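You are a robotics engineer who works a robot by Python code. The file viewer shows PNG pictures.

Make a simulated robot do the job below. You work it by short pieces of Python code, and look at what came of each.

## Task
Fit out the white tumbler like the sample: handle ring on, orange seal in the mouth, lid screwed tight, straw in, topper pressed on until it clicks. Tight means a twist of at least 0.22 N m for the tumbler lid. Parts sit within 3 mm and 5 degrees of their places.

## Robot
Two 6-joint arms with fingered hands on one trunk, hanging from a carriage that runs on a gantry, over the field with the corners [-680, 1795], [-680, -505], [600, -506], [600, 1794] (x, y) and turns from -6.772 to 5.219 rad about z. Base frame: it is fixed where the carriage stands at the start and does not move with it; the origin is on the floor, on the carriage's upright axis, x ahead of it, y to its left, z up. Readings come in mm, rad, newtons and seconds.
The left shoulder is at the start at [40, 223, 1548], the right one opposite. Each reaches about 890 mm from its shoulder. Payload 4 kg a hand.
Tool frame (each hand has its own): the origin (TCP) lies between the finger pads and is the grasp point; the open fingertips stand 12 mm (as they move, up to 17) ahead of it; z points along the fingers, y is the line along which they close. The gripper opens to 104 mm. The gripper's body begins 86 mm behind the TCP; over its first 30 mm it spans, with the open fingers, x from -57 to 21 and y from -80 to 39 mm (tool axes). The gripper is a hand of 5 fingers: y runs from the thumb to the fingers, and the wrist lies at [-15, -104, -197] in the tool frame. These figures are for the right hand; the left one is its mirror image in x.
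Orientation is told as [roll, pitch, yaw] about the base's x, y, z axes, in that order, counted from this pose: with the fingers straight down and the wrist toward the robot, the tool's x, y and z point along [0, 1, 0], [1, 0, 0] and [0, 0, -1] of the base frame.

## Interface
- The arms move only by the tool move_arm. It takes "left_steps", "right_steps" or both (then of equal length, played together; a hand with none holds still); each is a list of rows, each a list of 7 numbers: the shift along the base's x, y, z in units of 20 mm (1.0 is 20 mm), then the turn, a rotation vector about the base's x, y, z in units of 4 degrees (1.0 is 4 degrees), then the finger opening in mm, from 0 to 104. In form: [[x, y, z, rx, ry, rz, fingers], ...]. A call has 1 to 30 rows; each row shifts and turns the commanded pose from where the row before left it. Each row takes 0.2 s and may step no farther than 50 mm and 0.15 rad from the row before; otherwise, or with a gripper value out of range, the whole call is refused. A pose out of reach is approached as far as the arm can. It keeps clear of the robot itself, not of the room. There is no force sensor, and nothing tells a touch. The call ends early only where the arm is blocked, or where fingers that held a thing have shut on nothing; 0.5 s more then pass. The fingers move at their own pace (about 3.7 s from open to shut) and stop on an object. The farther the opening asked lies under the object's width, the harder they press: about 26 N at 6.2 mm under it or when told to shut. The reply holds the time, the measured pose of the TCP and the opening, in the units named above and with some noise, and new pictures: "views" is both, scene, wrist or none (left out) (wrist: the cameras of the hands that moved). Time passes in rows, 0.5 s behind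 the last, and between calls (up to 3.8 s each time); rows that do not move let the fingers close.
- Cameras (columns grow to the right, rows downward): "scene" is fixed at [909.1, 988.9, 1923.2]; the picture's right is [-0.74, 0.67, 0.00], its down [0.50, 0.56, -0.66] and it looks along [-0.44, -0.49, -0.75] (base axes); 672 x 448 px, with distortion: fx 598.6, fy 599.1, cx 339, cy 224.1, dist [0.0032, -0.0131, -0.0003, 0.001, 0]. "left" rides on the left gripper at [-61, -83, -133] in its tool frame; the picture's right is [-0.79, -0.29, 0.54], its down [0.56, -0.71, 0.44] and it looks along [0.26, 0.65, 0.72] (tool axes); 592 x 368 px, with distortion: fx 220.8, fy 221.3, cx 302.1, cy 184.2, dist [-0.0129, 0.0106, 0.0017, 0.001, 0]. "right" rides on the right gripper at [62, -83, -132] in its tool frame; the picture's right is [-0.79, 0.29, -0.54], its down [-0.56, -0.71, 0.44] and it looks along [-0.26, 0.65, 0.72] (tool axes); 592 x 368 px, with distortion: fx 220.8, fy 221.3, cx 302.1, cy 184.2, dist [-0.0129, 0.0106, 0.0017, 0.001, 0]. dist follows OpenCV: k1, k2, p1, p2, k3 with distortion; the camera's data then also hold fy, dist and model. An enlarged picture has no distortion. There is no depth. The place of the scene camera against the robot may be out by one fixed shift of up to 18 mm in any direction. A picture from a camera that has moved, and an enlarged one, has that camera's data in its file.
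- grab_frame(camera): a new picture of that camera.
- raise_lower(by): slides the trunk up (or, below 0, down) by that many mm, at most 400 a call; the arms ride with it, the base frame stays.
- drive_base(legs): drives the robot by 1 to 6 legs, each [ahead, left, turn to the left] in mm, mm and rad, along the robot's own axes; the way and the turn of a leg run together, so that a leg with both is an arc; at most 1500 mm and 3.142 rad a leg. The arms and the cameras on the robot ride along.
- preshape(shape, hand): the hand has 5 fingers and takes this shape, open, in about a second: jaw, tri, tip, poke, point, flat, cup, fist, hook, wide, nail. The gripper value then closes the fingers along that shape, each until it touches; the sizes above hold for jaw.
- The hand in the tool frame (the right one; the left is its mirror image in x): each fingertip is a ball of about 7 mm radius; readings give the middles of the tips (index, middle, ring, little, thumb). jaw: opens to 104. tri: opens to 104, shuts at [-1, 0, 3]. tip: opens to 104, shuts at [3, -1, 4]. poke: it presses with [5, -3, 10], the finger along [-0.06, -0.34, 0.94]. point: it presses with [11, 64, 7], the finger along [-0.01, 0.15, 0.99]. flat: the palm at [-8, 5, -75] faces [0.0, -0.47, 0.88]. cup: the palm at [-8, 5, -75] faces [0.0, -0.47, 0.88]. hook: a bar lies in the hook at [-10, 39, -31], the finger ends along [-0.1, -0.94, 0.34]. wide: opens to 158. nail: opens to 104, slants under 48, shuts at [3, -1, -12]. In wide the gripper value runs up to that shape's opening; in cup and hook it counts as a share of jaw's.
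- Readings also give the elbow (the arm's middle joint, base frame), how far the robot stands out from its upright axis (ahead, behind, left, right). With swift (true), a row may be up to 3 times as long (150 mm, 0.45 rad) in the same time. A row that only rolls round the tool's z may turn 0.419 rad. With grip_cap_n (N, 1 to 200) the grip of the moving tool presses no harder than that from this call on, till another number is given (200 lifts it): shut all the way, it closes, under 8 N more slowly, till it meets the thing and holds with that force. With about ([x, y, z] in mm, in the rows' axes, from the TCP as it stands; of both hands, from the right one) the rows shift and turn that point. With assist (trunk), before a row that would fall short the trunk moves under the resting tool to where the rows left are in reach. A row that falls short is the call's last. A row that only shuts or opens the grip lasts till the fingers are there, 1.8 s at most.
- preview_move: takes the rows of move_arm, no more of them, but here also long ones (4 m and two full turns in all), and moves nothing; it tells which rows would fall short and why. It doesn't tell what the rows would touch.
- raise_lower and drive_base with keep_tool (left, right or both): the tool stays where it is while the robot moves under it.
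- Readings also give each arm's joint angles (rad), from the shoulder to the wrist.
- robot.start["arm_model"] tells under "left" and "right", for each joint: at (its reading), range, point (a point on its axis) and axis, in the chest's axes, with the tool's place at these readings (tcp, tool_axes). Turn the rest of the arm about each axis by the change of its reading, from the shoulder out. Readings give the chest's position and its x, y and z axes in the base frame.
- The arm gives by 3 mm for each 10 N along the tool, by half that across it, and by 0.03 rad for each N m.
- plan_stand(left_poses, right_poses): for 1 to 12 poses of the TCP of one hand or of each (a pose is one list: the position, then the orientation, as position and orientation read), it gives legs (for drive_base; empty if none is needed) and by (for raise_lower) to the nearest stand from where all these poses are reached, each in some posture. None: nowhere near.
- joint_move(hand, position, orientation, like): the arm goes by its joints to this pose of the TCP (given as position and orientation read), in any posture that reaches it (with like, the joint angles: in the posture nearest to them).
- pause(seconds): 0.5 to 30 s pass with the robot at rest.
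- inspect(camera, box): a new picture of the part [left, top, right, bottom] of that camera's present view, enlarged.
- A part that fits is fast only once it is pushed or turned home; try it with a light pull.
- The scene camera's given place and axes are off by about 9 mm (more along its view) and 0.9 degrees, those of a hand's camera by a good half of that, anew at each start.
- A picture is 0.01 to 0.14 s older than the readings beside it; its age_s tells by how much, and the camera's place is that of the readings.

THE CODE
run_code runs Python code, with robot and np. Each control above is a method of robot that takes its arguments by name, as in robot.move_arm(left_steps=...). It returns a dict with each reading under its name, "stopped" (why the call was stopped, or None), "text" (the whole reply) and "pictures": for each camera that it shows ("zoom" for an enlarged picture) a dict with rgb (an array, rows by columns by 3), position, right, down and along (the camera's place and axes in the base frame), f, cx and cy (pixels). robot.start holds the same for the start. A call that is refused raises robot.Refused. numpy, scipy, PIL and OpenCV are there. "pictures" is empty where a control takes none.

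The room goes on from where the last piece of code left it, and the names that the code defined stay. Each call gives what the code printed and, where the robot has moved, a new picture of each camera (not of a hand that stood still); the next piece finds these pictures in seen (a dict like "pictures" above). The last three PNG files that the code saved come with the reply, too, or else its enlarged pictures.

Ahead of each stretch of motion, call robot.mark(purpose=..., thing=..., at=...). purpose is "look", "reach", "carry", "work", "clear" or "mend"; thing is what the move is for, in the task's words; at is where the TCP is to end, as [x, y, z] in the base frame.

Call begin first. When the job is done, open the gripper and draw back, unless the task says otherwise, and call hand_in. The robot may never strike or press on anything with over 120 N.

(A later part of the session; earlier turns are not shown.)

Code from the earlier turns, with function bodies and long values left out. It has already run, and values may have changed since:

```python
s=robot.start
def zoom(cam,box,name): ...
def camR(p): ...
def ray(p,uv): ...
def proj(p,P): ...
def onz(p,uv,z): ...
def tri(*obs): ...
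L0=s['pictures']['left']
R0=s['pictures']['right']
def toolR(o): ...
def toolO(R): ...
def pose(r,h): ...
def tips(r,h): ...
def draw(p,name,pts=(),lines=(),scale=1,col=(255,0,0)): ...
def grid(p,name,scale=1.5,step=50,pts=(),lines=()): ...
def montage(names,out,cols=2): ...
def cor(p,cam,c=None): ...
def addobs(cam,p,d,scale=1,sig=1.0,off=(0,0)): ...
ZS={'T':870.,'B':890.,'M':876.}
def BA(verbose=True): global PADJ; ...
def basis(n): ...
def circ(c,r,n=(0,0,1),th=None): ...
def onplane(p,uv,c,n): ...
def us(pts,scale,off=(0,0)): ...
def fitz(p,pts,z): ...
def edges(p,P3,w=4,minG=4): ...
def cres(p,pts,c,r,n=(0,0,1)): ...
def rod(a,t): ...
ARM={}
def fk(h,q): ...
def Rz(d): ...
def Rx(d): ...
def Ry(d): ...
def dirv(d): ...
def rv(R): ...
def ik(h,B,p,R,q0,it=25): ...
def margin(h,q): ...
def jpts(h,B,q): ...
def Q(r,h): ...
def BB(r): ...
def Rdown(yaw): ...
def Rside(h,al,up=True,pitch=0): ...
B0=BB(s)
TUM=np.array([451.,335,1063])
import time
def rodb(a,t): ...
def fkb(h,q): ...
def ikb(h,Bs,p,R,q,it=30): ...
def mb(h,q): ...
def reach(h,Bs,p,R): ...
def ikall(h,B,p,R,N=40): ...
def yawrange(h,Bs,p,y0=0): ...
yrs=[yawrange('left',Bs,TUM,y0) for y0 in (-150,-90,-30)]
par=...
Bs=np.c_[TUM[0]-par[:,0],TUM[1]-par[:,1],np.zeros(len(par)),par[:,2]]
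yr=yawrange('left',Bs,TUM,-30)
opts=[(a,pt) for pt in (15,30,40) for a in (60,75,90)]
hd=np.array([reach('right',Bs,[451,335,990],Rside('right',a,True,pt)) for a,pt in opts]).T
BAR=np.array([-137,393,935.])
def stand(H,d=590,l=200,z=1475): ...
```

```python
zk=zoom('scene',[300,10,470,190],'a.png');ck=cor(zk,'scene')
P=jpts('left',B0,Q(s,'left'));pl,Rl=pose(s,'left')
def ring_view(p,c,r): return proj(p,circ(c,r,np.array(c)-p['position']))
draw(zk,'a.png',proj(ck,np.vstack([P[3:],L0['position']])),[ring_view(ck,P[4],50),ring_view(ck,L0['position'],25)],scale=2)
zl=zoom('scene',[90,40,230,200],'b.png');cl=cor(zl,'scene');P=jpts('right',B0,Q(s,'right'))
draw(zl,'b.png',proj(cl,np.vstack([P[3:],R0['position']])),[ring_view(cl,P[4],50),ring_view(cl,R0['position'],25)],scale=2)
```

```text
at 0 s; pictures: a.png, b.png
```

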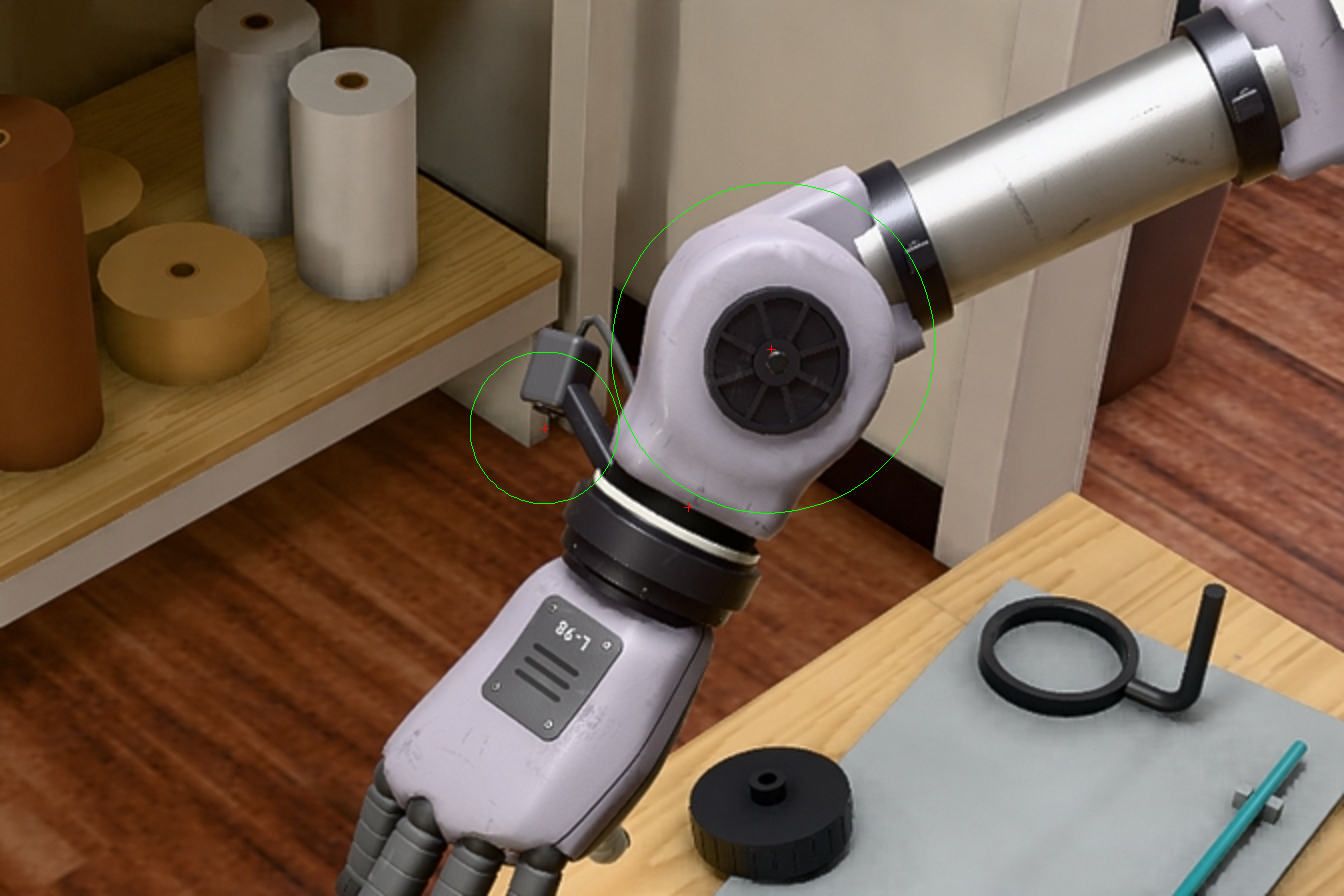

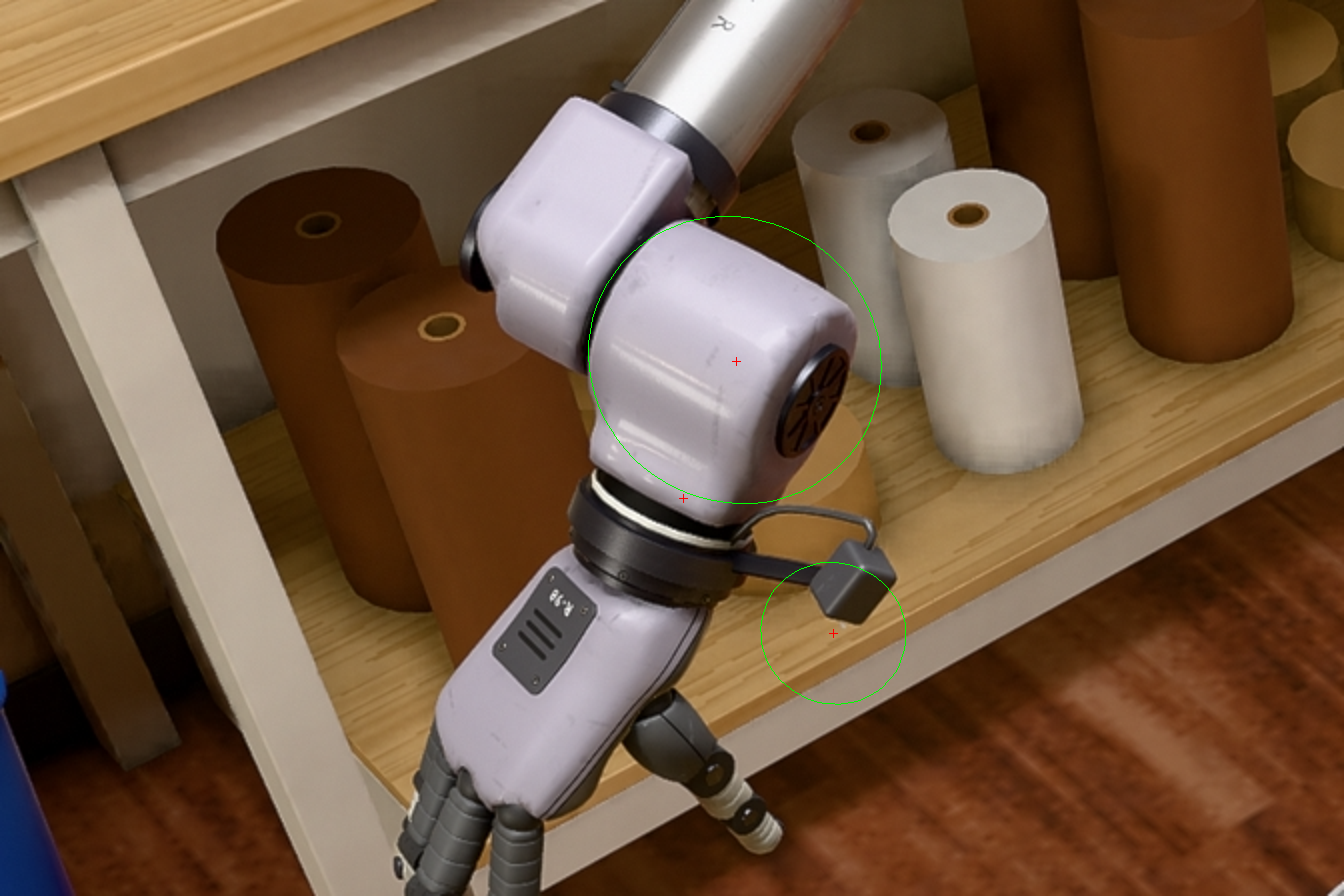

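```python
par=np.array([(d,l,z) for d in (510,530,550,570,590,610) for l in (175,190,205,220) for z in (1460,1480,1500,1520,1547,1570)])
Bs=np.c_[TUM[0]-par[:,0],TUM[1]-par[:,1],np.zeros(len(par)),par[:,2]]
yr=yawrange('left',Bs,TUM,-30)
opts=[(a,pt) for pt in (10,18,26) for a in (75,85,95,105)]
hd=np.array([reach('right',Bs,[451,335,995],Rside('right',a,True,pt)) for a,pt in opts]).T
print(opts)
for i in np.argsort(-(yr[:,0]-yr[:,1])):
    if hd[i].max()>.03 and yr[i,0]-yr[i,1]>165: print(par[i],yr[i],hd[i])
def sv(h,q):
    t,Rc,A,P=fk(h,q);J=np.vstack([np.cross(A,t-P).T/300,A.T]);return np.linalg.svd(J)[1][-1]*np.sign(np.linalg.det(J))
B=stand(0,570,200,1490)
for q in ikall('left',B,TUM,Rdown(100)): print(q,sv('left',q))
for q in ikall('left',B,TUM,Rdown(-30)): print(q,sv('left',q))
for q in ikall('right',B,[451,335,995],Rside('right',88,True,15)): print(q,sv('right',q))
```

```text
[(75, 10), (85, 10), (95, 10), (105, 10), (75, 18), (85, 18), (95, 18), (105, 18), (75, 26), (85, 26), (95, 26), (105, 26)]
[ 510  205 1570] [ 156. -126.    0.] [-1.   -1.   -1.   -1.   -1.   -1.   -1.   -1.    0.    0.05 -1.   -1.  ]
[ 550  205 1547] [ 138. -132.    0.] [-1.   -1.   -1.   -1.   -1.   -1.   -1.   -1.    0.04  0.02 -1.   -1.  ]
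[ 570  205 1500] [ 138. -132.    0.] [-1.   -1.   -1.   -1.   -0.07  0.06 -1.   -1.   -0.14 -0.05  0.04 -1.  ]
[ 550  205 1520] [ 150. -120.    0.] [-1.   -1.   -1.   -1.   -0.03  0.06 -1.   -1.   -0.14 -0.06  0.04 -1.  ]
[ 550  190 1547] [ 138. -132.    0.] [-1.   -1.   -1.   -1.   -1.   -1.   -1.   -1.   -0.05  0.07 -1.   -1.  ]
[ 570  205 1520] [ 132. -126.    0.] [-1.   -1.   -1.   -1.   -1.   -1.   -1.   -1.   -0.08  0.04 -1.   -1.  ]
[ 570  190 1520] [ 132. -126.    0.] [-1.   -1.   -1.   -1.    0.08 -1.   -1.   -1.   -0.1  -0.03 -1.   -1.  ]
[ 590  205 1480] [ 132. -120.    0.] [-1.   -1.   -1.   -1.   -0.08  0.06 -1.   -1.   -0.13 -0.04  0.03 -1.  ]
[ 590  190 1480] [ 126. -120.    0.] [ 0.08 -1.   -1.   -1.   -0.08 -0.01 -1.   -1.   -0.1  -0.01 -0.01 -1.  ]
[ 590  220 1460] [ 138. -108.    0.] [ 0.04 -1.   -1.   -1.   -0.14 -0.07 -1.   -1.   -0.16 -0.06 -0.02 -1.  ]
[ 590  205 1460] [ 132. -108.    0.] [-0.04  0.07 -1.   -1.   -0.12 -0.04  0.06 -1.   -0.12 -0.03  0.02 -1.  ]
[ 590  205 1500] [ 126. -114.    0.] [-1.   -1.   -1.   -1.    0.04 -1.   -1.   -1.   -0.11  0.03 -1.   -1.  ]
[ 510  220 1547] [ 126. -108.    0.] [-1.   -1.   -1.   -1.    0.03  0.03 -1.   -1.   -0.14 -0.09  0.03 -1.  ]
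[ 610  190 1460] [ 120. -114.    0.] [ 0.06 -1.   -1.   -1.   -0.09 -0.01 -1.   -1.   -0.09 -0.    0.02 -1.  ]
[ 570  190 1547] [ 120. -114.    0.] [-1.   -1.   -1.   -1.   -1.   -1.   -1.   -1.    0.04 -1.   -1.   -1.  ]
[ 610  205 1460] [ 120. -114.    0.] [ 0.04 -1.   -1.   -1.   -0.1   0.05 -1.   -1.   -0.12 -0.04  0.02 -1.  ]
[ 590  190 1520] [ 114. -114.    0.] [-1.   -1.   -1.   -1.   -1.   -1.   -1.   -1.    0.03 -1.   -1.   -1.  ]
[ 570  220 1480] [ 120. -108.    0.] [ 0.04 -1.   -1.   -1.   -0.13 -0.07 -1.   -1.   -0.17 -0.07 -0.02 -1.  ]
[ 570  205 1480] [ 120. -108.    0.] [-0.02  0.07 -1.   -1.   -0.12 -0.04  0.06 -1.   -0.13 -0.04  0.02 -1.  ]
[ 550  205 1500] [ 120. -108.    0.] [ 0.03  0.05 -1.   -1.   -0.1  -0.04  0.07 -1.   -0.15 -0.05  0.01  0.02]
[ 610  205 1480] [ 114. -108.    0.] [-1.   -1.   -1.   -1.    0.04 -1.   -1.   -1.   -0.11  0.02 -1.   -1.  ]
[ 530  220 1500] [ 114. -102.    0.] [-0.03  0.06 -1.   -1.   -0.14 -0.08 -0.03 -1.   -0.18 -0.08 -0.02  0.02]
[ 510  220 1520] [ 114. -102.    0.] [ 0.04  0.05 -1.   -1.   -0.12 -0.07  0.02 -1.   -0.19 -0.09 -0.02  0.02]
[ 610  175 1500] [ 108. -102.    0.] [-1.   -1.   -1.   -1.    0.08 -1.   -1.   -1.   -0.07  0.07 -1.   -1.  ]
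[ 530  220 1480] [108. -96.   0.] [-0.1  -0.05  0.04 -1.   -0.17 -0.08 -0.01  0.05 -0.18 -0.08 -0.02  0.03]
[ 570  205 1460] [108. -96.   0.] [-0.07 -0.02  0.08 -1.   -0.13 -0.04  0.02 -1.   -0.12 -0.03  0.02 -0.02]
[ 610  175 1520] [ 102. -102.    0.] [-1.   -1.   -1.   -1.   -1.   -1.   -1.   -1.    0.06 -1.   -1.   -1.  ]
[ 530  190 1570] [  60. -144.    0.] [-1.   -1.   -1.   -1.   -1.   -1.   -1.   -1.    0.07  0.02 -1.   -1.  ]
[ 550  220 1460] [108. -90.   0.] [-0.12 -0.06  0.02 -1.   -0.17 -0.07 -0.01  0.   -0.16 -0.07 -0.01  0.03]
[ 570  190 1500] [  48. -132.    0.] [ 0.08 -1.   -1.   -1.   -0.06  0.   -1.   -1.   -0.11 -0.02 -0.01 -1.  ]
[ 590  175 1520] [  60. -114.    0.] [-1.   -1.   -1.   -1.   -1.   -1.   -1.   -1.   -0.06  0.08 -1.   -1.  ]
[ 530  175 1570] [  30. -144.    0.] [-1.   -1.   -1.   -1.   -1.   -1.   -1.   -1.   -0.02  0.1  -1.   -1.  ]
[ 550  175 1570] [  48. -126.    0.] [-1.   -1.   -1.   -1.   -1.   -1.   -1.   -1.    0.04 -1.   -1.   -1.  ]
[ 570  175 1547] [  48. -120.    0.] [-1.   -1.   -1.   -1.   -1.   -1.   -1.   -1.    0.07 -1.   -1.   -1.  ]
[ 0.65 -0.33  0.91 -0.87 -1.8   1.87] 0.3111142695200544
[ 0.62 -0.17  1.26  2.31  1.96 -1.58] -0.3219634966556503
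[ 0.35 -0.05  1.65  0.26 -1.43 -0.48] 0.47220982219861707
[ 0.36  0.25  1.47 -2.56  1.28  2.59] -0.4395750799587236
[ 0.52 -0.38  0.62  1.44 -0.55 -0.54] -0.06531884616942187
[ 0.76 -0.33  0.14  1.93 -0.59 -1.  ] 0.06778510200052819
at 0 s; pictures: none, as the robot has not moved
```

```python
par=np.array([(d,l,z) for d in (360,400,440,470,500,530,560) for l in (110,135,160,185) for z in (1520,1547,1580,1615)])
Bs=np.c_[TUM[0]-par[:,0],TUM[1]-par[:,1],np.zeros(len(par)),par[:,2]]
yrs=np.array([yawrange('left',Bs,TUM-[0,0,3],y0) for y0 in (-30,-90)])
yr=yrs[np.argmax(yrs[:,:,0]-yrs[:,:,1],0),np.arange(len(Bs))]
opts=[(a,pt) for pt in (8,16,24,30) for a in (70,80,90,100)]
def holdq(Bs,a,pt,zh=995):
    best=np.full(len(Bs),-9.);qb=np.zeros((len(Bs),6))
    for q0 in ([.4,-.3,.7,1.5,-.7,-.5],[.4,-.2,1.0,-1.5,.7,2.5],[.4,-.3,.7,2.3,-.7,-1.],[.4,-.2,.7,-.8,.7,2.]):
        q,n,s_=ikb('right',Bs,[451,335,zh],Rside('right',a,True,pt),np.tile(q0,(len(Bs),1)),25)
        sc=np.where(n<1e-3,np.minimum(np.minimum(mb('right',q)/.07,s_/.1),q[:,2]/.5),-9);b=sc>best;best[b]=sc[b];qb[b]=q[b]
    return best,qb
H_=[holdq(Bs,*o) for o in opts];hd=np.array([h[0] for h in H_]).T
for i in np.argsort(-(yr[:,0]-yr[:,1])):
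    k=hd[i].argmax()
    if hd[i,k]>.8 and yr[i,0]-yr[i,1]>125: print(par[i],yr[i],opts[k],round(hd[i,k],2),H_[k][1][i])
```

```text
[ 500  160 1580] [   6. -180.    0.] (90, 24) 0.92 [ 0.34 -0.33  0.7   1.35 -0.56 -0.64]
[ 470  135 1615] [  -6. -180.    0.] (90, 30) 1.04 [ 0.23 -0.33  0.81  1.21 -0.54 -0.6 ]
[ 500  135 1580] [  -6. -180.    0.] (100, 30) 1.29 [ 0.37 -0.31  0.76  1.09 -0.72 -0.49]
[ 470  110 1615] [ -18. -186.    0.] (90, 30) 1.47 [ 0.2  -0.3   0.89  1.18 -0.59 -0.55]
[ 560  160 1520] [  12. -132.    0.] (90, 30) 0.86 [ 0.43 -0.34  0.45 -1.59  0.46  2.2 ]
[ 530  135 1547] [  -6. -150.    0.] (90, 30) 1.07 [ 0.33 -0.31  0.54 -1.58  0.51  2.17]
[ 500  110 1580] [ -24. -162.    0.] (100, 30) 1.62 [ 0.34 -0.28  0.84  1.08 -0.77 -0.46]
[ 530  110 1547] [ -18. -150.    0.] (100, 30) 1.59 [ 0.37 -0.29  0.89  0.98 -0.8  -0.33]
[ 440  160 1615] [ -18. -150.    2.] (90, 24) 0.94 [ 0.22 -0.32  0.73  1.47 -0.58 -0.81]
[ 530  160 1520] [ -18. -150.    2.] (100, 30) 0.98 [ 0.42 -0.3   0.49 -1.78  0.64  2.32]
[ 530  135 1580] [   0. -132.    0.] (90, 30) 1.03 [ 0.39 -0.33  0.72  1.13 -0.54 -0.47]
[ 530  135 1520] [ -24. -150.    2.] (90, 30) 1.41 [ 0.26 -0.3   0.73 -1.82  0.54  2.43]
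[ 500  110 1615] [ -12. -138.    0.] (80, 30) 1.0 [ 0.23 -0.32  0.83  1.29 -0.4  -0.59]
[ 560  135 1547] [   0. -126.    0.] (90, 24) 0.8 [ 0.49 -0.29  0.64  1.31 -0.59 -0.52]
[ 440  135 1615] [ -24. -150.    2.] (100, 30) 1.26 [ 0.22 -0.31  0.84  1.13 -0.72 -0.6 ]
[ 470  160 1580] [ -18. -144.    2.] (100, 24) 1.14 [ 0.33 -0.32  0.73  1.24 -0.74 -0.6 ]
[ 560  135 1520] [  -6. -132.    0.] (90, 30) 1.08 [ 0.39 -0.3   0.54 -1.68  0.51  2.31]
at 0 s; pictures: none, as the robot has not moved
```

```python
par=np.array([(d,l,z) for d in (440,460,480,500,520,540) for l in (115,130,145,160) for z in (1530,1550,1570,1590,1610)])
Bs=np.c_[TUM[0]-par[:,0],TUM[1]-par[:,1],np.zeros(len(par)),par[:,2]]
yrs=np.array([yawrange('left',Bs,TUM-[0,0,3],y0) for y0 in (-30,-90)])
yr=yrs[np.argmax(yrs[:,:,0]-yrs[:,:,1],0),np.arange(len(Bs))]
opts=[(a,pt) for pt in (20,25,30) for a in (85,92,100)]
H_=[holdq(Bs,*o,zh=975) for o in opts];hd=np.array([h[0] for h in H_]).T
for i in np.argsort(-(yr[:,0]-yr[:,1])):
    k=hd[i].argmax()
    if hd[i,k]>.8 and yr[i,0]-yr[i,1]>135: print(par[i],yr[i],opts[k],round(hd[i,k],2),H_[k][1][i],hd[i])
# sphere model of the right hand (tool frame)
def hand_spheres(h,op):
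    y=op/2+7;S=[]
    def seg(a,b,r,n=4):
        for t in np.linspace(0,1,n): S.append(np.r_[np.array(a)*(1-t)+np.array(b)*t,r])
    for x0,x1,z in ((6+op*.05,12,3),(-10,-9,4),(-26-op*.05,-29,0),(-45-op*.1,-48,-14)):
        pip=[x1,38+op*.25,-32-op*.08+min(z,0)*.6];seg([x0,y,z],pip,8,6);seg(pip,[x1,22,-72],11,5)
    seg([0,-y,3],[0,-32-op*.15,-38],9,6);seg([0,-32-op*.15,-38],[0,-32,-85],15,4)
    for x in (5,-18,-42): seg([x,18,-80],[x*.7-4,-38,-115],17,4)
    seg([-15,-52,-128],[-15,-104,-197],36,4)
    S.append([67,-96,-146,17]);S.append([40,-80,-142,8])
    S=np.array(S)
    if h=='left': S[:,0]*=-1
    return S
def body(h,B,q,op):
    t,R,A,P=fk(h,q);S=hand_spheres(h,op);W=S[:,:3]@R.T+t
    w2=P[4]-A[4]*((P[4]-P[3])@A[4]);ex=[np.r_[P[4],42],np.r_[w2,42]]+[np.r_[w2*(1-u)+P[2]*u,30+25*u] for u in np.linspace(.15,1,7)]+[np.r_[P[2]*(1-u)+P[1]*u,55] for u in (.25,.5,.75)]
    S=np.vstack([np.c_[W,S[:,3]],ex]);S[:,:3]=S[:,:3]@Rz(B[2]).T+[B[0],B[1],B[3]];return S
WORLD={'tum':(451,335,38,865,1063),'sample':(646,331,42,865,1100),'stop':(646,331,13,865,1166),'board':(646,329,80,865,890),'lid':(77,301,40,865,905),'topper':(225,320,13,865,890),'seal':(263,245,32,865,880)}
STRAW=[np.array([95.,502.5,886]),np.array([-151.4,453,886])]
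def clear(S,skip=()):
    P=S[:,:3];r=S[:,3];o={}
    o['table']=(np.linalg.norm(np.maximum(np.maximum([-248,230,0]-P,P-[1040,742,ZS['T']]),0),axis=1)-r).min()
    for k,(x,y,R,z0,z1) in WORLD.items():
        if k not in skip: o[k]=(np.hypot(np.maximum(np.hypot(P[:,0]-x,P[:,1]-y)-R,0),np.maximum(np.maximum(z0-P[:,2],P[:,2]-z1),0))-r).min()
    if 'straw' not in skip:
        a,b=STRAW;t=np.clip((P-a)@(b-a)/((b-a)@(b-a)),0,1);o['straw']=(np.linalg.norm(P-a-np.outer(t,b-a),axis=1)-r-6).min()
    return o
def stand2(H,d,l,z): return stand(H,d,l,z)
for H in (0,10,20):
  for z in (1400,1440,1480):
    B=stand(H,495,140,z);print('B',B)
    for bp in (50,):
        for q in ikall('left',B,[-137,393,938],Rside('left',-78.5+bp,False,10)): print('  pick',q,round(sv('left',q),2),{k:round(v) for k,v in clear(body('left',B,q,40)).items() if v<50})
        for hh in (155,):
            h=H+hh
            for q in ikall('left',B,TUM+73.5*dirv(h)+[0,0,-86],Rside('left',h-180-bp,True,-10)): print('  put ',q,round(sv('left',q),2),{k:round(v) for k,v in clear(body('left',B,q,24)).items() if v<50})
```

```text
[ 500  115 1570] [ -18. -186.    0.] (92, 30) 1.33 [ 0.27 -0.31  0.88  1.08 -0.62 -0.44] [ 0.88  0.22 -9.    1.29  1.15  0.09  0.98  1.33  1.21]
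[ 480  115 1590] [ -18. -186.    0.] (92, 30) 1.38 [ 0.25 -0.29  0.83  1.18 -0.61 -0.55] [ 0.45 -9.   -9.    1.06  0.86 -9.    1.06  1.38  0.95]
[ 460  115 1610] [ -18. -180.    0.] (85, 30) 1.16 [ 0.17 -0.3   0.85  1.31 -0.49 -0.66] [-9.   -9.   -9.    0.75  0.18 -9.    1.16  1.1   0.46]
[ 500  130 1590] [  -6. -162.    0.] (85, 30) 0.95 [ 0.29 -0.32  0.75  1.28 -0.46 -0.62] [-9.   -9.   -9.    0.28 -9.   -9.    0.95  0.66 -9.  ]
[ 480  115 1610] [ -18. -168.    0.] (85, 30) 0.84 [ 0.27 -0.28  0.72  1.42 -0.48 -0.75] [-9.   -9.   -9.   -9.   -9.   -9.    0.84  0.48 -9.  ]
[ 540  145 1530] [   0. -150.    0.] (92, 25) 1.09 [ 0.41 -0.33  0.74  1.18 -0.61 -0.44] [ 0.96  0.44 -9.    0.69  1.09 -9.    0.66  0.69  1.08]
[ 520  130 1550] [ -12. -162.    0.] (100, 30) 1.2 [ 0.43 -0.3   0.7   1.1  -0.72 -0.48] [ 0.95  0.45 -9.    0.97  1.2   0.    0.94  0.87  1.2 ]
[ 520  130 1570] [  -6. -150.    0.] (92, 30) 0.96 [ 0.4  -0.31  0.68  1.2  -0.57 -0.55] [-9.   -9.   -9.    0.73 -9.   -9.    0.82  0.96 -9.  ]
[ 520  115 1550] [ -18. -162.    0.] (100, 30) 1.38 [ 0.41 -0.28  0.76  1.09 -0.75 -0.46] [ 1.11  0.76 -9.    1.25  1.35  0.65  1.08  1.17  1.38]
[ 500  115 1590] [ -18. -156.    0.] (85, 30) 1.11 [ 0.26 -0.31  0.8   1.24 -0.48 -0.57] [-9.   -9.   -9.    0.63 -9.   -9.    1.11  0.91 -9.  ]
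[ 460  130 1610] [ -12. -150.    0.] (85, 30) 1.01 [ 0.2  -0.32  0.8   1.35 -0.47 -0.71] [-9.   -9.   -9.    0.51 -9.   -9.    1.01  0.91 -9.  ]
[ 540  130 1530] [ -12. -150.    0.] (92, 25) 1.35 [ 0.38 -0.31  0.8   1.16 -0.64 -0.41] [ 1.13  0.78 -9.    0.84  1.35  0.53  1.05  0.82  1.31]
[ 540  145 1550] [   0. -138.    0.] (92, 30) 0.92 [ 0.45 -0.33  0.65  1.14 -0.55 -0.48] [-9.   -9.   -9.    0.75 -9.   -9.    0.5   0.92 -9.  ]
B [ -44.  195.    0. 1400.]
  put  [-0.23  0.37  1.57  2.42 -0.75 -0.41] 0.28 {'table': 21, 'tum': 10}
  put  [-0.2   0.14  1.26 -0.76  0.94  2.46] -0.36 {'table': -22, 'tum': 10, 'straw': 26}
B [ -44.  195.    0. 1440.]
  put  [-0.16  0.32  1.37  2.45 -0.87 -0.52] 0.28 {'table': 21, 'tum': 10}
  put  [-0.14  0.12  1.06 -0.72  1.04  2.35] -0.32 {'table': -17, 'tum': 10, 'straw': 40}
B [ -44.  195.    0. 1480.]
  pick [-1.09  0.43  1.38  2.35 -1.39  2.  ] 0.32 {'table': 16, 'straw': 38}
  pick [-1.06  0.25  1.03 -0.93  1.56 -1.43] -0.31 {'table': 16, 'straw': 38}
  put  [-0.07  0.29  1.12  2.47 -1.   -0.63] 0.24 {'table': 21, 'tum': 10}
  put  [-0.04  0.11  0.81 -0.69  1.16  2.23] -0.25 {'table': -12, 'tum': 10}
B [ -12.17  111.17   10.   1400.  ]
  put  [-0.23  0.37  1.57  2.42 -0.75 -0.41] 0.28 {'table': 21, 'tum': 10}
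  put  [-0.2   0.14  1.26 -0.76  0.94  2.46] -0.36 {'table': -22, 'tum': 10}
B [ -12.17  111.17   10.   1440.  ]
  pick [-1.13  0.74  1.4   2.5  -1.48  2.01] 0.31 {'table': 16, 'straw': 38}
  pick [-1.1   0.54  1.09 -0.85  1.65 -1.36] -0.3 {'table': 16, 'straw': 38}
  put  [-0.16  0.32  1.37  2.45 -0.87 -0.52] 0.28 {'table': 21, 'tum': 10}
  put  [-0.14  0.12  1.06 -0.72  1.04  2.35] -0.32 {'table': -17, 'tum': 10}
B [ -12.17  111.17   10.   1480.  ]
  pick [-0.97  0.65  1.22  2.37 -1.57  2.03] 0.28 {'table': 16, 'straw': 38}
  pick [-0.93  0.48  0.86 -0.95  1.73 -1.4 ] -0.25 {'table': 16, 'straw': 38}
  put  [-0.07  0.29  1.12  2.47 -1.   -0.63] 0.24 {'table': 21, 'tum': 10}
  put  [-0.04  0.11  0.81 -0.69  1.16  2.23] -0.25 {'table': -12, 'tum': 10}
B [  33.73   34.14   20.   1400.  ]
  pick [-1.07  0.81  1.03 -0.79  1.81 -1.34] -0.24 {'table': 16, 'straw': 38}
  pick [-1.11  1.02  1.31  2.6  -1.64  2.01] 0.26 {'table': 16, 'straw': 38}
  put  [-0.23  0.37  1.57  2.42 -0.75 -0.41] 0.28 {'table': 21, 'tum': 10}
  put  [-0.2   0.14  1.26 -0.76  0.94  2.46] -0.36 {'table': -22, 'tum': 10, 'lid': 5, 'topper': 35}
B [  33.73   34.14   20.   1440.  ]
  pick [-0.87  0.71  0.79 -0.95  1.9  -1.37] -0.21 {'table': 16, 'straw': 38}
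  pick [-0.92  0.89  1.15  2.42 -1.74  2.06] 0.24 {'table': 16, 'straw': 38}
  put  [-0.16  0.32  1.37  2.45 -0.87 -0.52] 0.28 {'table': 21, 'tum': 10}
  put  [-0.14  0.12  1.06 -0.72  1.04  2.35] -0.32 {'table': -17, 'tum': 10, 'lid': 17, 'topper': 33}
B [  33.73   34.14   20.   1480.  ]
  pick [-0.64  0.64  0.47 -1.16  2.   -1.5 ] -0.14 {'table': 16, 'straw': 38}
  pick [-0.71  0.77  0.91  2.24 -1.85  2.04] 0.19 {'table': 16, 'straw': 38}
  put  [-0.07  0.29  1.12  2.47 -1.   -0.63] 0.24 {'table': 21, 'tum': 10}
  put  [-0.04  0.11  0.81 -0.69  1.16  2.23] -0.25 {'table': -12, 'tum': 10, 'lid': 31, 'topper': 31}
at 0 s; pictures: none, as the robot has not moved
```

```python
HD=13;B1=stand(HD,518,138,1480);print(B1)
Rpick=Rside('left',-28.5,False,10);ppre=np.array([-137,393,938.])-75*Rpick[:,2]+[0,0,25]
Rhold=Rside('right',HD+92,True,25);pwait=np.array([451,335,975.])-85*dirv(HD+92)
for q in ikall('left',B1,ppre,Rpick): print('L',q,sv('left',q))
for q in ikall('right',B1,pwait,Rhold): print('R',q,sv('right',q))
B2=stand(HD,518,138,1550)
for q in ikall('right',B2,[451,335,975],Rhold): print('Rh',q,sv('right',q))
print(sv('left',Q(s,'left')),sv('right',Q(s,'right')))
qL=ik('left',B1,ppre,Rpick,[-.97,.8,1.3,2.4,-1.6,2.03])[0];qR=ik('right',B1,pwait,Rhold,[.1,-.3,1.3,.9,-.7,-.2])[0]
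def wpose(h,B,q):
    t,R,_,_=fk(h,q);return Rz(B[2])@t+[B[0],B[1],B[3]],Rz(B[2])@R
for h,q1 in (('left',qL),('right',qR)):
    print(h,q1)
    for u in np.linspace(0,1,8):
        q=Q(s,h)*(1-u)+q1*u;print(' ',wpose(h,B0,q)[0],round(sv(h,q),2),{k:round(v) for k,v in clear(body(h,B0,q,104)).items() if v<90})
    for u in np.linspace(0,1,4):
        B=np.array(B0)*(1-u)+B1*u;print('  drive',{k:round(v) for k,v in clear(body(h,B,q1,104)).items() if v<90})
for nm,p,R in [('seal',[263,245,880],Rdown(HD-60)),('sealput',TUM,Rdown(HD-45)),('lid',[77,301,890],Rdown(HD)),('lid',[77,301,890],Rdown(HD-40)),('straw',[70,498,890],rod(dirv(101.5),np.radians(30))@Rdown(101.5)),('strawin',[451,335,1330],Rside('left',HD-45,True,30)),('strawin2',[451,335,1110],Rside('left',HD-45,True,30)),('topper',[225,320,880],Rdown(HD-45)),('topput',[451,335,1135],Rdown(HD-45))]:
    print(nm,[(q,round(sv('left',q),2)) for q in ikall('left',B2,p,R)])
```

```text
[ -22.68   84.01   13.   1480.  ]
L [-1.    0.79  1.07  2.46 -1.74  1.94] 0.24078047235932026
L [-0.96  0.62  0.73 -0.91  1.9  -1.49] -0.20458241789493142
R [ 0.16 -0.25  1.33  0.93 -0.87 -0.08] -0.29250531164974014
R [ 0.19 -0.15  0.92 -1.76  0.75  2.56] 0.23146102506986493
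Rh [ 0.36 -0.31  0.75  1.25 -0.62 -0.52] -0.1149941573312396
Rh [ 0.51 -0.31  0.09 -1.11  0.64  1.72] 0.028349417512145692
0.020582021207504582 0.0864157543202898
left [-1.    0.79  1.07  2.46 -1.74  1.94]
  [ 417.99  461.24 1165.6 ] 0.02 {}
  [ 330.61  504.37 1080.99] 0.09 {}
  [ 225.91  515.37 1020.21] 0.15 {}
  [122.16 498.62 987.5 ] 0.2 {'table': 63, 'straw': 49}
  [ 34.09 464.23 980.74] 0.23 {'table': 55, 'straw': 28}
  [-30.53 425.04 993.14] 0.25 {'table': 77, 'straw': 53}
  [ -72.07  393.17 1016.29] 0.25 {}
  [ -97.82  376.92 1043.32] 0.24 {}
  drive {}
  drive {}
  drive {'table': 76}
  drive {'table': 67, 'straw': 80}
right [ 0.16 -0.25  1.33  0.93 -0.87 -0.08]
  [618.64  63.46 980.82] 0.09 {}
  [662.23  51.87 999.09] 0.1 {}
  [ 685.14   49.38 1027.66] 0.07 {}
  [ 684.35   55.29 1055.59] 0.01 {}
  [ 661.64   65.09 1073.33] -0.05 {}
  [ 622.35   72.03 1075.96] -0.13 {}
  [ 573.15   69.61 1064.04] -0.21 {}
  [ 520.02   53.63 1042.3 ] -0.29 {}
  drive {}
  drive {}
  drive {}
  drive {'table': 58, 'tum': 51, 'sample': 80, 'board': 67}
seal [(array([-0.23, -0.22,  1.56,  0.42, -1.06, -1.29]), np.float64(0.44)), (array([-0.22,  0.03,  1.32, -2.37,  0.89,  1.67]), np.float64(-0.33))]
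sealput [(array([ 0.22, -0.16,  1.65,  0.29, -1.4 , -0.77]), np.float64(0.47)), (array([ 0.23,  0.14,  1.46, -2.54,  1.24,  2.29]), np.float64(-0.43))]
lid [(array([-0.82, -0.26,  1.76, -0.1 , -0.29, -0.17]), np.float64(0.18))]
lid [(array([-0.76, -0.02,  1.89,  0.62, -0.72, -1.11]), np.float64(0.34)), (array([-0.74,  0.21,  1.56, -1.96,  0.49,  1.65]), np.float64(-0.17))]
straw [(array([-0.23,  0.01,  1.31, -0.65, -1.58,  1.53]), np.float64(0.44)), (array([-0.25,  0.27,  1.53,  2.74,  1.74, -1.74]), np.float64(-0.46))]
strawin []
strawin2 [(array([-0.18, -0.32,  1.82, -0.02, -0.49,  0.92]), np.float64(0.31))]
topper [(array([-0.36, -0.05,  1.67,  0.52, -0.91, -1.05]), np.float64(0.4)), (array([-0.34,  0.19,  1.38, -2.2 ,  0.72,  1.83]), np.float64(-0.26))]
topput [(array([ 0.28,  0.16,  1.63, -2.54,  1.43,  2.41]), np.float64(-0.47)), (array([ 0.27, -0.19,  1.81,  0.25, -1.61, -0.71]), np.float64(0.42))]
at 0 s; pictures: none, as the robot has not moved
```

```python
def show(r):
    global cur
    cur=r
    print('stopped:',r['stopped'],'t',r['t'],'base',np.round(BB(r),1))
    for h in ('left','right'): print(h,r[h+'_position'],r[h+'_orientation'],'open',r[h+'_opening'],Q(r,h))
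p,R=wpose('right',B0,qR)
robot.mark(purpose='reach',thing='white tumbler',at=pwait.tolist())
r=robot.joint_move(hand='right',position=p.tolist(),orientation=toolO(R).tolist(),like=np.insert(qR,2,0).tolist());show(r);print(r['text'])
PIC={}
def grab(cam,name=None):
    p=robot.grab_frame(camera=cam)['pictures'][cam]
    if name: PIC[name]=p
    return p
```

```text
Traceback (most recent call last):
  File "code21", line 9, in <module>
    r=robot.joint_move(hand='right',position=p.tolist(),orientation=toolO(R).tolist(),like=np.insert(qR,2,0).tolist());show(r);print(r['text'])
Refused: it found no way there; nothing moved
at 0 s; pictures: scene
```

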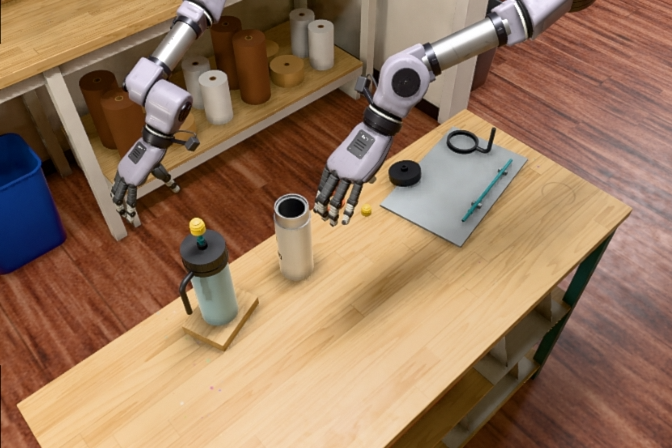

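```python
cur=s
def row(p0,R0_,p1,R1,op): return np.r_[(np.array(p1)-p0)/20,np.degrees(rv(R1@R0_.T))/4,op].tolist()
def rows_of(start,poses,ops):
    out=[];p0,R0_=start
    for (p1,R1),o in zip(poses,np.broadcast_to(ops,len(poses))):
        out.append(row(p0,R0_,p1,R1,float(o)));p0,R0_=np.array(p1),R1
    return out
pv=robot.preview_move(right_steps=[row(*pose(s,'right'),p,R,104)]);print(pv)
ps=[wpose('right',B0,Q(s,'right')*(1-u)+qR*u) for u in np.linspace(0,1,16)[1:]]
pv=robot.preview_move(right_steps=rows_of(pose(s,'right'),ps,104));print(pv['text'])
qh=ik('right',B2,[451,335,975],Rhold,[.36,-.31,.75,1.25,-.62,-.52])[0]
pv=robot.preview_move(right_steps=[row(*pose(s,'right'),*wpose('right',B0,qh),104)]);print(pv['text'])
```

```text
{'stopped': None, 'text': "right hand would fall short: row 1 (row 1: the arm would meet the robot's body; short by 116.0 mm and 1.117 rad; another posture of the arm reaches the last pose; with assist the robot looks for a place from which the rows are in reach)\nright fingertips at the last pose, as now bent (base frame): [[578.0, 63.0, 1051.0], [580.0, 55.0, 1032.0], [580.0, 42.0, 1014.0], [577.0, 16.0, 1000.0], [462.0, 53.0, 1042.0]]", 'right hand would fall short': "row 1 (row 1: the arm would meet the robot's body; short by 116.0 mm and 1.117 rad; another posture of the arm reaches the last pose; with assist the robot looks for a place from which the rows are in reach)", 'right fingertips at the last pose, as now bent (base frame)': [[578.0, 63.0, 1051.0], [580.0, 55.0, 1032.0], [580.0, 42.0, 1014.0], [577.0, 16.0, 1000.0], [462.0, 53.0, 1042.0]], 'pictures': {}}
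right hand would fall short: row 1, 2, 3, 4, 5, 6, 7, 8, 9, 10, 11, 12, 13, 14, 15 (row 1: the arm would meet the robot's body; short by 10.0 mm and 0.07 rad; another posture of the arm reaches the last pose; with assist the robot looks for a place from which the rows are in reach)
right fingertips at the last pose, as now bent (base frame): [[578.0, 63.0, 1051.0], [580.0, 55.0, 1032.0], [580.0, 42.0, 1014.0], [577.0, 16.0, 1000.0], [462.0, 53.0, 1042.0]]
right hand would fall short: row 1 (row 1: the arm would meet the robot's body; short by 124.0 mm and 1.1 rad; the last pose is in reach with the trunk moved by -700.0 mm; with assist the robot looks for a place from which the rows are in reach)
right fingertips at the last pose, as now bent (base frame): [[575.0, 148.0, 981.0], [577.0, 140.0, 962.0], [577.0, 127.0, 944.0], [574.0, 101.0, 930.0], [459.0, 138.0, 972.0]]
at 0 s; pictures: scene
```

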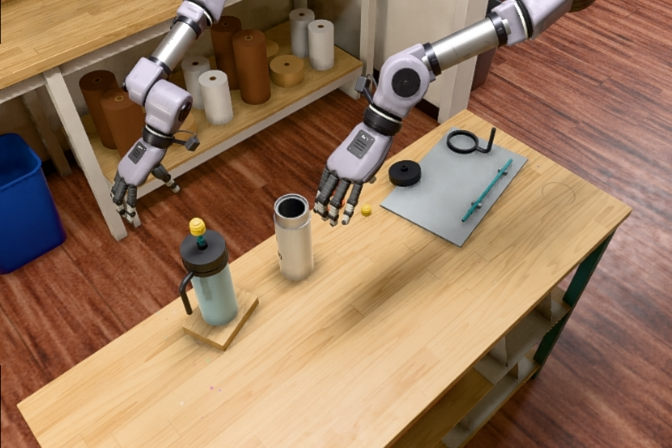

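```python
import re
def pv_joint(h,qs,r=None,op=104):
    r=r or cur;B=BB(r)
    ps=[wpose(h,B,q) for q in qs]
    pv=robot.preview_move(**{h+'_steps':rows_of(pose(r,h),ps,op)})
    return pv.get(h+' hand would fall short',pv['text'][:80])
q0=Q(s,'left')
for j1 in (-0.8,-0.5,-0.25,0,0.2,0.35,0.5,0.65,0.8,1.0):
    qa=np.array([j1,0.2,1.3,0.3,-1.3,0.3])
    qs=[q0*(1-u)+qa*u for u in np.linspace(0,1,7)[1:]]
    for k in range(1,25): qs.append(qa-[0,.025*k,0,0,0,0])
    t=pv_joint('left',qs);m=re.search(r'row (\d+)',t)
    print(j1,qs[int(m.group(1))-1][1] if m else None,t[t.find('('):][:130])
```

```text
-0.8 -0.175 (row 21: the arm would meet the robot's body; short by 8.0 mm and 0.017 rad; no clear posture reaches the last pose from here; it 
-0.5 -0.2 (row 22: the arm would meet the robot's body; short by 10.0 mm and 0.017 rad; another posture of the arm reaches the last pose; wi
-0.25 -0.22500000000000003 (row 23: the arm would meet the robot's body; short by 17.0 mm and 0.017 rad; another posture of the arm reaches the last pose; wi
0 -0.22500000000000003 (row 23: the arm would meet the robot's body; short by 15.0 mm and 0.017 rad; another posture of the arm reaches the last pose; wi
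0.2 -0.22500000000000003 (row 23: the arm would meet the robot's body; short by 18.0 mm and 0.035 rad; no clear posture reaches the last pose from here; it
0.35 -0.2 (row 22: the arm would meet the other arm; short by 10.0 mm and 0.017 rad; the last pose is in reach with the trunk moved by -200.
0.5 -0.2 (row 22: the arm would meet the other arm; short by 13.0 mm and 0.017 rad; the last pose is in reach with the trunk moved by -100.
0.65 -0.35000000000000003 (row 28: the arm would meet the robot's body; short by 19.0 mm and 0.035 rad; another posture of the arm reaches the last pose; wi
0.8 -0.37500000000000006 (row 29: the arm would meet the robot's body; short by 4.0 mm and 0.0 rad; another posture of the arm reaches the last pose; with 
1.0 None (base frame)
at 0 s; pictures: scene
```

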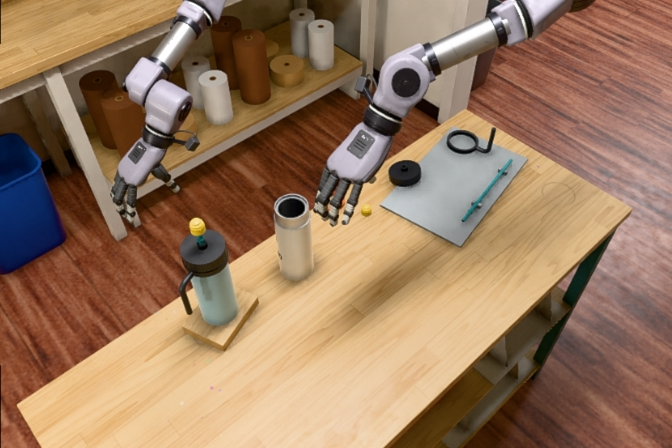

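```python
for j1 in (-.25,0,0.2,0.3,0.4,0.5,0.6):
    qa=np.array([j1,0.1,1.9,0.0,-0.9,0.3])
    qs=[q0*(1-u)+qa*u for u in np.linspace(0,1,7)[1:]]+[qa-[0,.12,0,0,0,0]]
    for k in range(23): qs.append(qa-[0,.25+.01*k,0,0,0,0])
    t=pv_joint('left',qs);m=re.search(r'row (\d+)',t)
    print(j1,qs[int(m.group(1))-1][1] if m else None,t[t.find('('):][:90])
```

```text
-0.25 -0.21 (row 14: the arm would meet the robot's body; short by 5.0 mm and 0.017 rad; the last pose
0 -0.21 (row 14: the arm would meet the robot's body; short by 3.0 mm and 0.0 rad; the last pose i
0.2 -0.21 (row 14: the arm would meet the robot's body; short by 6.0 mm and 0.017 rad; the last pose
0.3 -0.21 (row 14: the arm would meet the robot's body; short by 5.0 mm and 0.017 rad; the last pose
0.4 -0.23999999999999996 (row 17: the arm would meet the robot's body; short by 4.0 mm and 0.017 rad; the last pose
0.5 -0.28 (row 21: the arm would meet the robot's body; short by 4.0 mm and 0.017 rad; the last pose
0.6 -0.32000000000000006 (row 25: the arm would meet the robot's body; short by 6.0 mm and 0.017 rad; the last pose
at 0 s; pictures: scene
```

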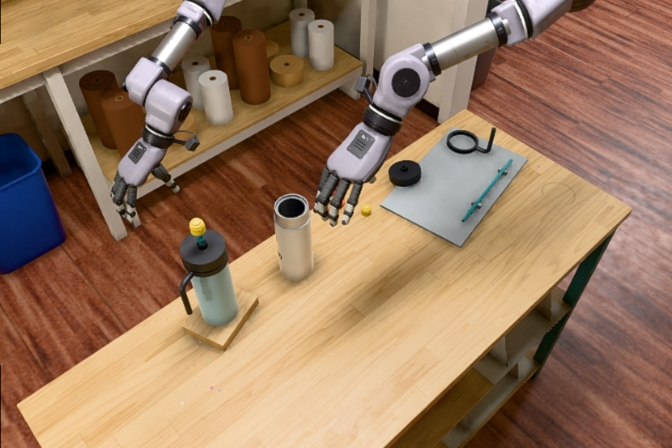

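```python
def j2lim(j1): return np.interp(j1,[-1.15,-.8,-.5,-.25,.3,.4,.5,.6,.7,.8,1.],[-.1,-.15,-.18,-.2,-.2,-.23,-.27,-.31,-.345,-.37,-.4])
def mb(h,q): rg=ARM[h]['rg'];return np.minimum(np.minimum(q-rg[:,0],rg[:,1]-q).min(1),q[:,1]-j2lim(q[:,0]))
def margin(h,q): return mb(h,np.array([q]))[0]
def yawrange(h,Bs,p,y0=0,mg=.025):
    best=np.zeros((len(Bs),3))
    for k,q0 in enumerate(([0.3,.1,1.6,0,-1.2,0],[0.3,.1,1.6,2.6,1.2,-2.6],[0.3,.1,1.6,-2.6,1.2,2.6])):
        qs,n,sv=ikb(h,Bs,p,Rdown(y0),np.tile(q0,(len(Bs),1)),30);ok0=(n<1e-3)&(mb(h,qs)>mg);ext=[]
        for sg in (1,-1):
            q=qs.copy();ok=ok0.copy();e=np.zeros(len(Bs))
            for a in range(6,300,6):
                q2,n,sv=ikb(h,Bs,p,Rdown(y0+sg*a),q,7);ok&=(n<1e-3)&(mb(h,q2)>mg)&(np.abs(q2-q).max(1)<.5)&(sv>.04);e[ok]=sg*a;q=q2
                if not ok.any(): break
            ext.append(e+y0)
        b=(ext[0]-ext[1])>(best[:,0]-best[:,1]);best[b]=np.c_[ext[0],ext[1],np.full(len(Bs),k)][b]
    return best
def holdq(Bs,a,pt,zh=975):
    best=np.full(len(Bs),-9.);qb=np.zeros((len(Bs),6))
    for q0 in ([.4,-.3,.7,1.5,-.7,-.5],[.4,-.2,1.0,-1.5,.7,2.5],[.4,-.3,.7,2.3,-.7,-1.],[.4,-.2,.7,-.8,.7,2.],[.4,-.2,.9,-2.,.7,2.5]):
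        q,n,s_=ikb('right',Bs,[451,335,zh],Rside('right',a,True,pt),np.tile(q0,(len(Bs),1)),25)
        sc=np.where(n<1e-3,np.minimum(np.minimum(mb('right',q)/.04,s_/.1),q[:,2]/.5),-9);b=sc>best;best[b]=sc[b];qb[b]=q[b]
    return best,qb
par=np.array([(d,l,z) for d in range(420,720,30) for l in (40,60,80,100,120,140,160) for z in range(1280,1621,30)])
Bs=np.c_[TUM[0]-par[:,0],TUM[1]-par[:,1],np.zeros(len(par)),par[:,2]]
t0=time.time()
yrs=np.array([yawrange('left',Bs,TUM-[0,0,3],y0) for y0 in (-60,-100)])
yr=yrs[np.argmax(yrs[:,:,0]-yrs[:,:,1],0),np.arange(len(Bs))]
keep=(yr[:,0]-yr[:,1])>=100;par,Bs,yr=par[keep],Bs[keep],yr[keep]
opts=[(a,pt) for pt in (10,18,25) for a in (80,90,100,110)]
H_=[holdq(Bs,*o) for o in opts];hd=np.array([h[0] for h in H_]).T;print(time.time()-t0)
for i in np.argsort(-(yr[:,0]-yr[:,1])):
    k=hd[i].argmax()
    if hd[i,k]>.7: print(par[i],yr[i],opts[k],round(hd[i,k],2),H_[k][1][i])
```

```text
2.885897636413574
[ 690  160 1280] [ 84. -84.   0.] (100, 18) 1.08 [ 0.92 -0.33  0.64  1.02 -0.85  0.05]
[ 690  160 1310] [ 84. -84.   0.] (90, 25) 0.94 [ 0.79 -0.29  0.47 -1.98  0.58  2.88]
[ 660  160 1280] [  18. -102.    0.] (110, 25) 1.2 [ 0.91 -0.34  0.71  0.91 -1.04  0.04]
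[ 660  160 1310] [  18. -102.    0.] (100, 10) 1.15 [ 0.79 -0.31  0.7   1.22 -0.86 -0.05]
[ 540  100 1490] [ -30. -150.    2.] (110, 25) 1.4 [ 0.52 -0.22  0.76  1.13 -1.01 -0.38]
[ 510   80 1550] [ -36. -150.    2.] (80, 10) 0.76 [ 0.31 -0.16  0.66  1.94 -0.71 -0.89]
[ 540  120 1490] [ -30. -144.    2.] (110, 25) 0.97 [ 0.55 -0.25  0.7   1.13 -0.97 -0.41]
[ 450   80 1580] [ -34. -148.    2.] (110, 25) 1.05 [ 0.38 -0.17  0.67  1.3  -0.98 -0.67]
[ 570  100 1430] [ -30. -144.    2.] (110, 18) 1.5 [ 0.59 -0.21  0.79  1.21 -1.08 -0.27]
[ 540  140 1490] [ -24. -138.    2.] (110, 25) 0.74 [ 0.6  -0.28  0.61  1.14 -0.92 -0.45]
[ 540   80 1490] [ -36. -150.    2.] (110, 25) 1.6 [ 0.5  -0.19  0.81  1.14 -1.04 -0.37]
[ 570  120 1460] [ -28. -142.    2.] (110, 25) 1.07 [ 0.64 -0.25  0.65  1.12 -0.97 -0.36]
[ 450  100 1580] [ -30. -144.    2.] (110, 25) 0.8 [ 0.41 -0.2   0.6   1.31 -0.94 -0.71]
[ 510   80 1520] [ -34. -148.    2.] (110, 25) 1.41 [ 0.44 -0.19  0.8   1.17 -1.02 -0.44]
[ 660  160 1340] [  12. -102.    0.] (100, 18) 1.04 [ 0.81 -0.32  0.65  1.09 -0.82 -0.08]
[ 420   80 1610] [ -30. -144.    2.] (90, 18) 0.93 [ 0.19 -0.16  0.7   1.73 -0.78 -0.9 ]
[ 480   80 1580] [ -34. -148.    2.] (90, 18) 0.85 [ 0.31 -0.17  0.67  1.65 -0.75 -0.78]
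[ 570  100 1460] [ -30. -138.    2.] (110, 25) 1.31 [ 0.61 -0.22  0.72  1.12 -1.01 -0.33]
[ 510  100 1520] [ -30. -138.    2.] (110, 25) 0.85 [ 0.46 -0.22  0.76  1.16 -0.99 -0.46]
[ 480   80 1550] [ -36. -144.    2.] (110, 25) 1.15 [ 0.4  -0.18  0.76  1.22 -1.   -0.54]
[ 600  140 1400] [ -22. -130.    2.] (100, 25) 1.09 [ 0.55 -0.25  0.6  -1.9   0.77  2.65]
[ 600  160 1400] [ -18. -126.    2.] (100, 10) 0.75 [ 0.63 -0.29  0.69  1.34 -0.85 -0.28]
[ 630  160 1370] [  -6. -114.    0.] (100, 25) 0.89 [ 0.7  -0.27  0.44 -1.87  0.73  2.64]
[ 540   80 1520] [ -36. -144.    2.] (100, 25) 0.76 [ 0.42 -0.21  0.84  1.18 -0.86 -0.38]
[ 540   60 1490] [ -42. -150.    2.] (100, 18) 1.7 [ 0.38 -0.16  0.94  1.29 -0.95 -0.32]
[ 570   80 1430] [ -36. -144.    2.] (100, 10) 1.84 [ 0.45 -0.17  0.94  1.36 -0.98 -0.22]
[ 660  140 1280] [   6. -102.    0.] (110, 25) 1.58 [ 0.88 -0.31  0.79  0.91 -1.09  0.06]
[ 510   60 1550] [ -36. -144.    2.] (100, 25) 1.27 [ 0.35 -0.17  0.84  1.26 -0.87 -0.48]
[ 420   60 1610] [ -36. -144.    2.] (100, 25) 1.19 [ 0.18 -0.15  0.84  1.39 -0.86 -0.69]
[ 480   60 1550] [ -40. -148.    2.] (110, 25) 1.53 [ 0.38 -0.15  0.8   1.24 -1.03 -0.52]
[ 480   60 1580] [ -36. -144.    2.] (100, 25) 1.27 [ 0.33 -0.15  0.76  1.35 -0.85 -0.61]
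[ 510   60 1520] [ -42. -150.    2.] (110, 25) 1.68 [ 0.42 -0.16  0.84  1.19 -1.05 -0.43]
[ 660  160 1370] [ 12. -96.   0.] (90, 25) 0.84 [ 0.7  -0.3   0.42 -1.8   0.54  2.63]
[ 690  140 1280] [ 24. -84.   0.] (100, 18) 1.39 [ 0.87 -0.3   0.73  1.01 -0.9   0.09]
[ 450   60 1610] [ -36. -144.    2.] (80, 18) 0.82 [ 0.19 -0.14  0.69  1.92 -0.67 -1.  ]
[ 450   60 1580] [ -36. -144.    2.] (110, 25) 1.22 [ 0.36 -0.14  0.72  1.3  -1.01 -0.65]
[ 690  140 1310] [ 24. -84.   0.] (100, 25) 1.19 [ 0.9  -0.32  0.65  0.91 -0.86  0.04]
[ 450   40 1580] [ -42. -144.    2.] (100, 25) 1.63 [ 0.18 -0.13  0.98  1.3  -0.9  -0.52]
[ 540   40 1490] [ -42. -144.    2.] (100, 18) 1.93 [ 0.37 -0.12  0.97  1.31 -0.97 -0.31]
[ 540   40 1460] [ -48. -150.    2.] (110, 25) 2.13 [ 0.41 -0.14  1.06  1.1  -1.15 -0.22]
[ 510   60 1580] [ -36. -138.    2.] (90, 25) 0.9 [ 0.32 -0.17  0.76  1.42 -0.69 -0.61]
[ 510   40 1520] [ -42. -144.    2.] (100, 18) 1.82 [ 0.32 -0.11  0.94  1.37 -0.96 -0.4 ]
[ 510   40 1550] [ -42. -144.    2.] (100, 25) 1.65 [ 0.34 -0.13  0.87  1.27 -0.9  -0.46]
[ 480   40 1580] [ -42. -144.    2.] (100, 25) 1.38 [ 0.31 -0.12  0.79  1.36 -0.88 -0.59]
[ 480   40 1610] [ -42. -144.    2.] (80, 25) 1.07 [ 0.18 -0.16  0.85  1.6  -0.56 -0.74]
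[ 480   40 1550] [ -42. -144.    2.] (110, 25) 1.62 [ 0.37 -0.12  0.83  1.25 -1.06 -0.52]
[ 420   80 1580] [ -36. -138.    2.] (90, 10) 1.11 [ 0.17 -0.15  0.75  1.81 -0.87 -0.84]
[ 420   40 1610] [ -40. -142.    2.] (100, 25) 1.59 [ 0.17 -0.12  0.87  1.4  -0.88 -0.67]
[ 420   60 1580] [ -36. -138.    2.] (100, 18) 1.58 [ 0.15 -0.14  0.92  1.46 -0.94 -0.62]
[ 450   40 1610] [ -42. -144.    2.] (90, 25) 1.41 [ 0.16 -0.14  0.88  1.48 -0.72 -0.68]
[ 660  140 1340] [   0. -102.    0.] (100, 18) 1.35 [ 0.77 -0.3   0.73  1.07 -0.87 -0.04]
[ 660  140 1310] [   0. -102.    0.] (100, 10) 1.41 [ 0.76 -0.28  0.78  1.2  -0.9  -0.01]
[ 630  140 1370] [ -16. -118.    0.] (100, 25) 1.03 [ 0.67 -0.24  0.51 -1.9   0.77  2.69]
[ 600  140 1430] [ -22. -124.    2.] (100, 18) 0.77 [ 0.61 -0.28  0.72  1.19 -0.83 -0.26]
[ 600  100 1370] [ -30. -132.    2.] (110, 18) 1.84 [ 0.63 -0.22  0.92  1.12 -1.13 -0.09]
[ 600  120 1370] [ -30. -132.    2.] (110, 18) 1.75 [ 0.65 -0.26  0.87  1.1  -1.09 -0.1 ]
[ 600  120 1400] [ -28. -130.    2.] (100, 10) 1.46 [ 0.57 -0.24  0.83  1.31 -0.92 -0.2 ]
[ 570   80 1460] [ -36. -138.    2.] (110, 25) 1.49 [ 0.59 -0.19  0.77  1.12 -1.05 -0.32]
[ 570  140 1430] [ -22. -124.    2.] (110, 18) 1.05 [ 0.65 -0.26  0.66  1.21 -1.   -0.32]
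[ 570   60 1430] [ -40. -142.    2.] (110, 25) 2.01 [ 0.51 -0.18  1.01  1.06 -1.14 -0.17]
[ 690  140 1340] [ 18. -84.   0.] (90, 18) 0.83 [ 0.76 -0.33  0.73  1.   -0.68  0.04]
at 0 s; pictures: none, as the robot has not moved
```

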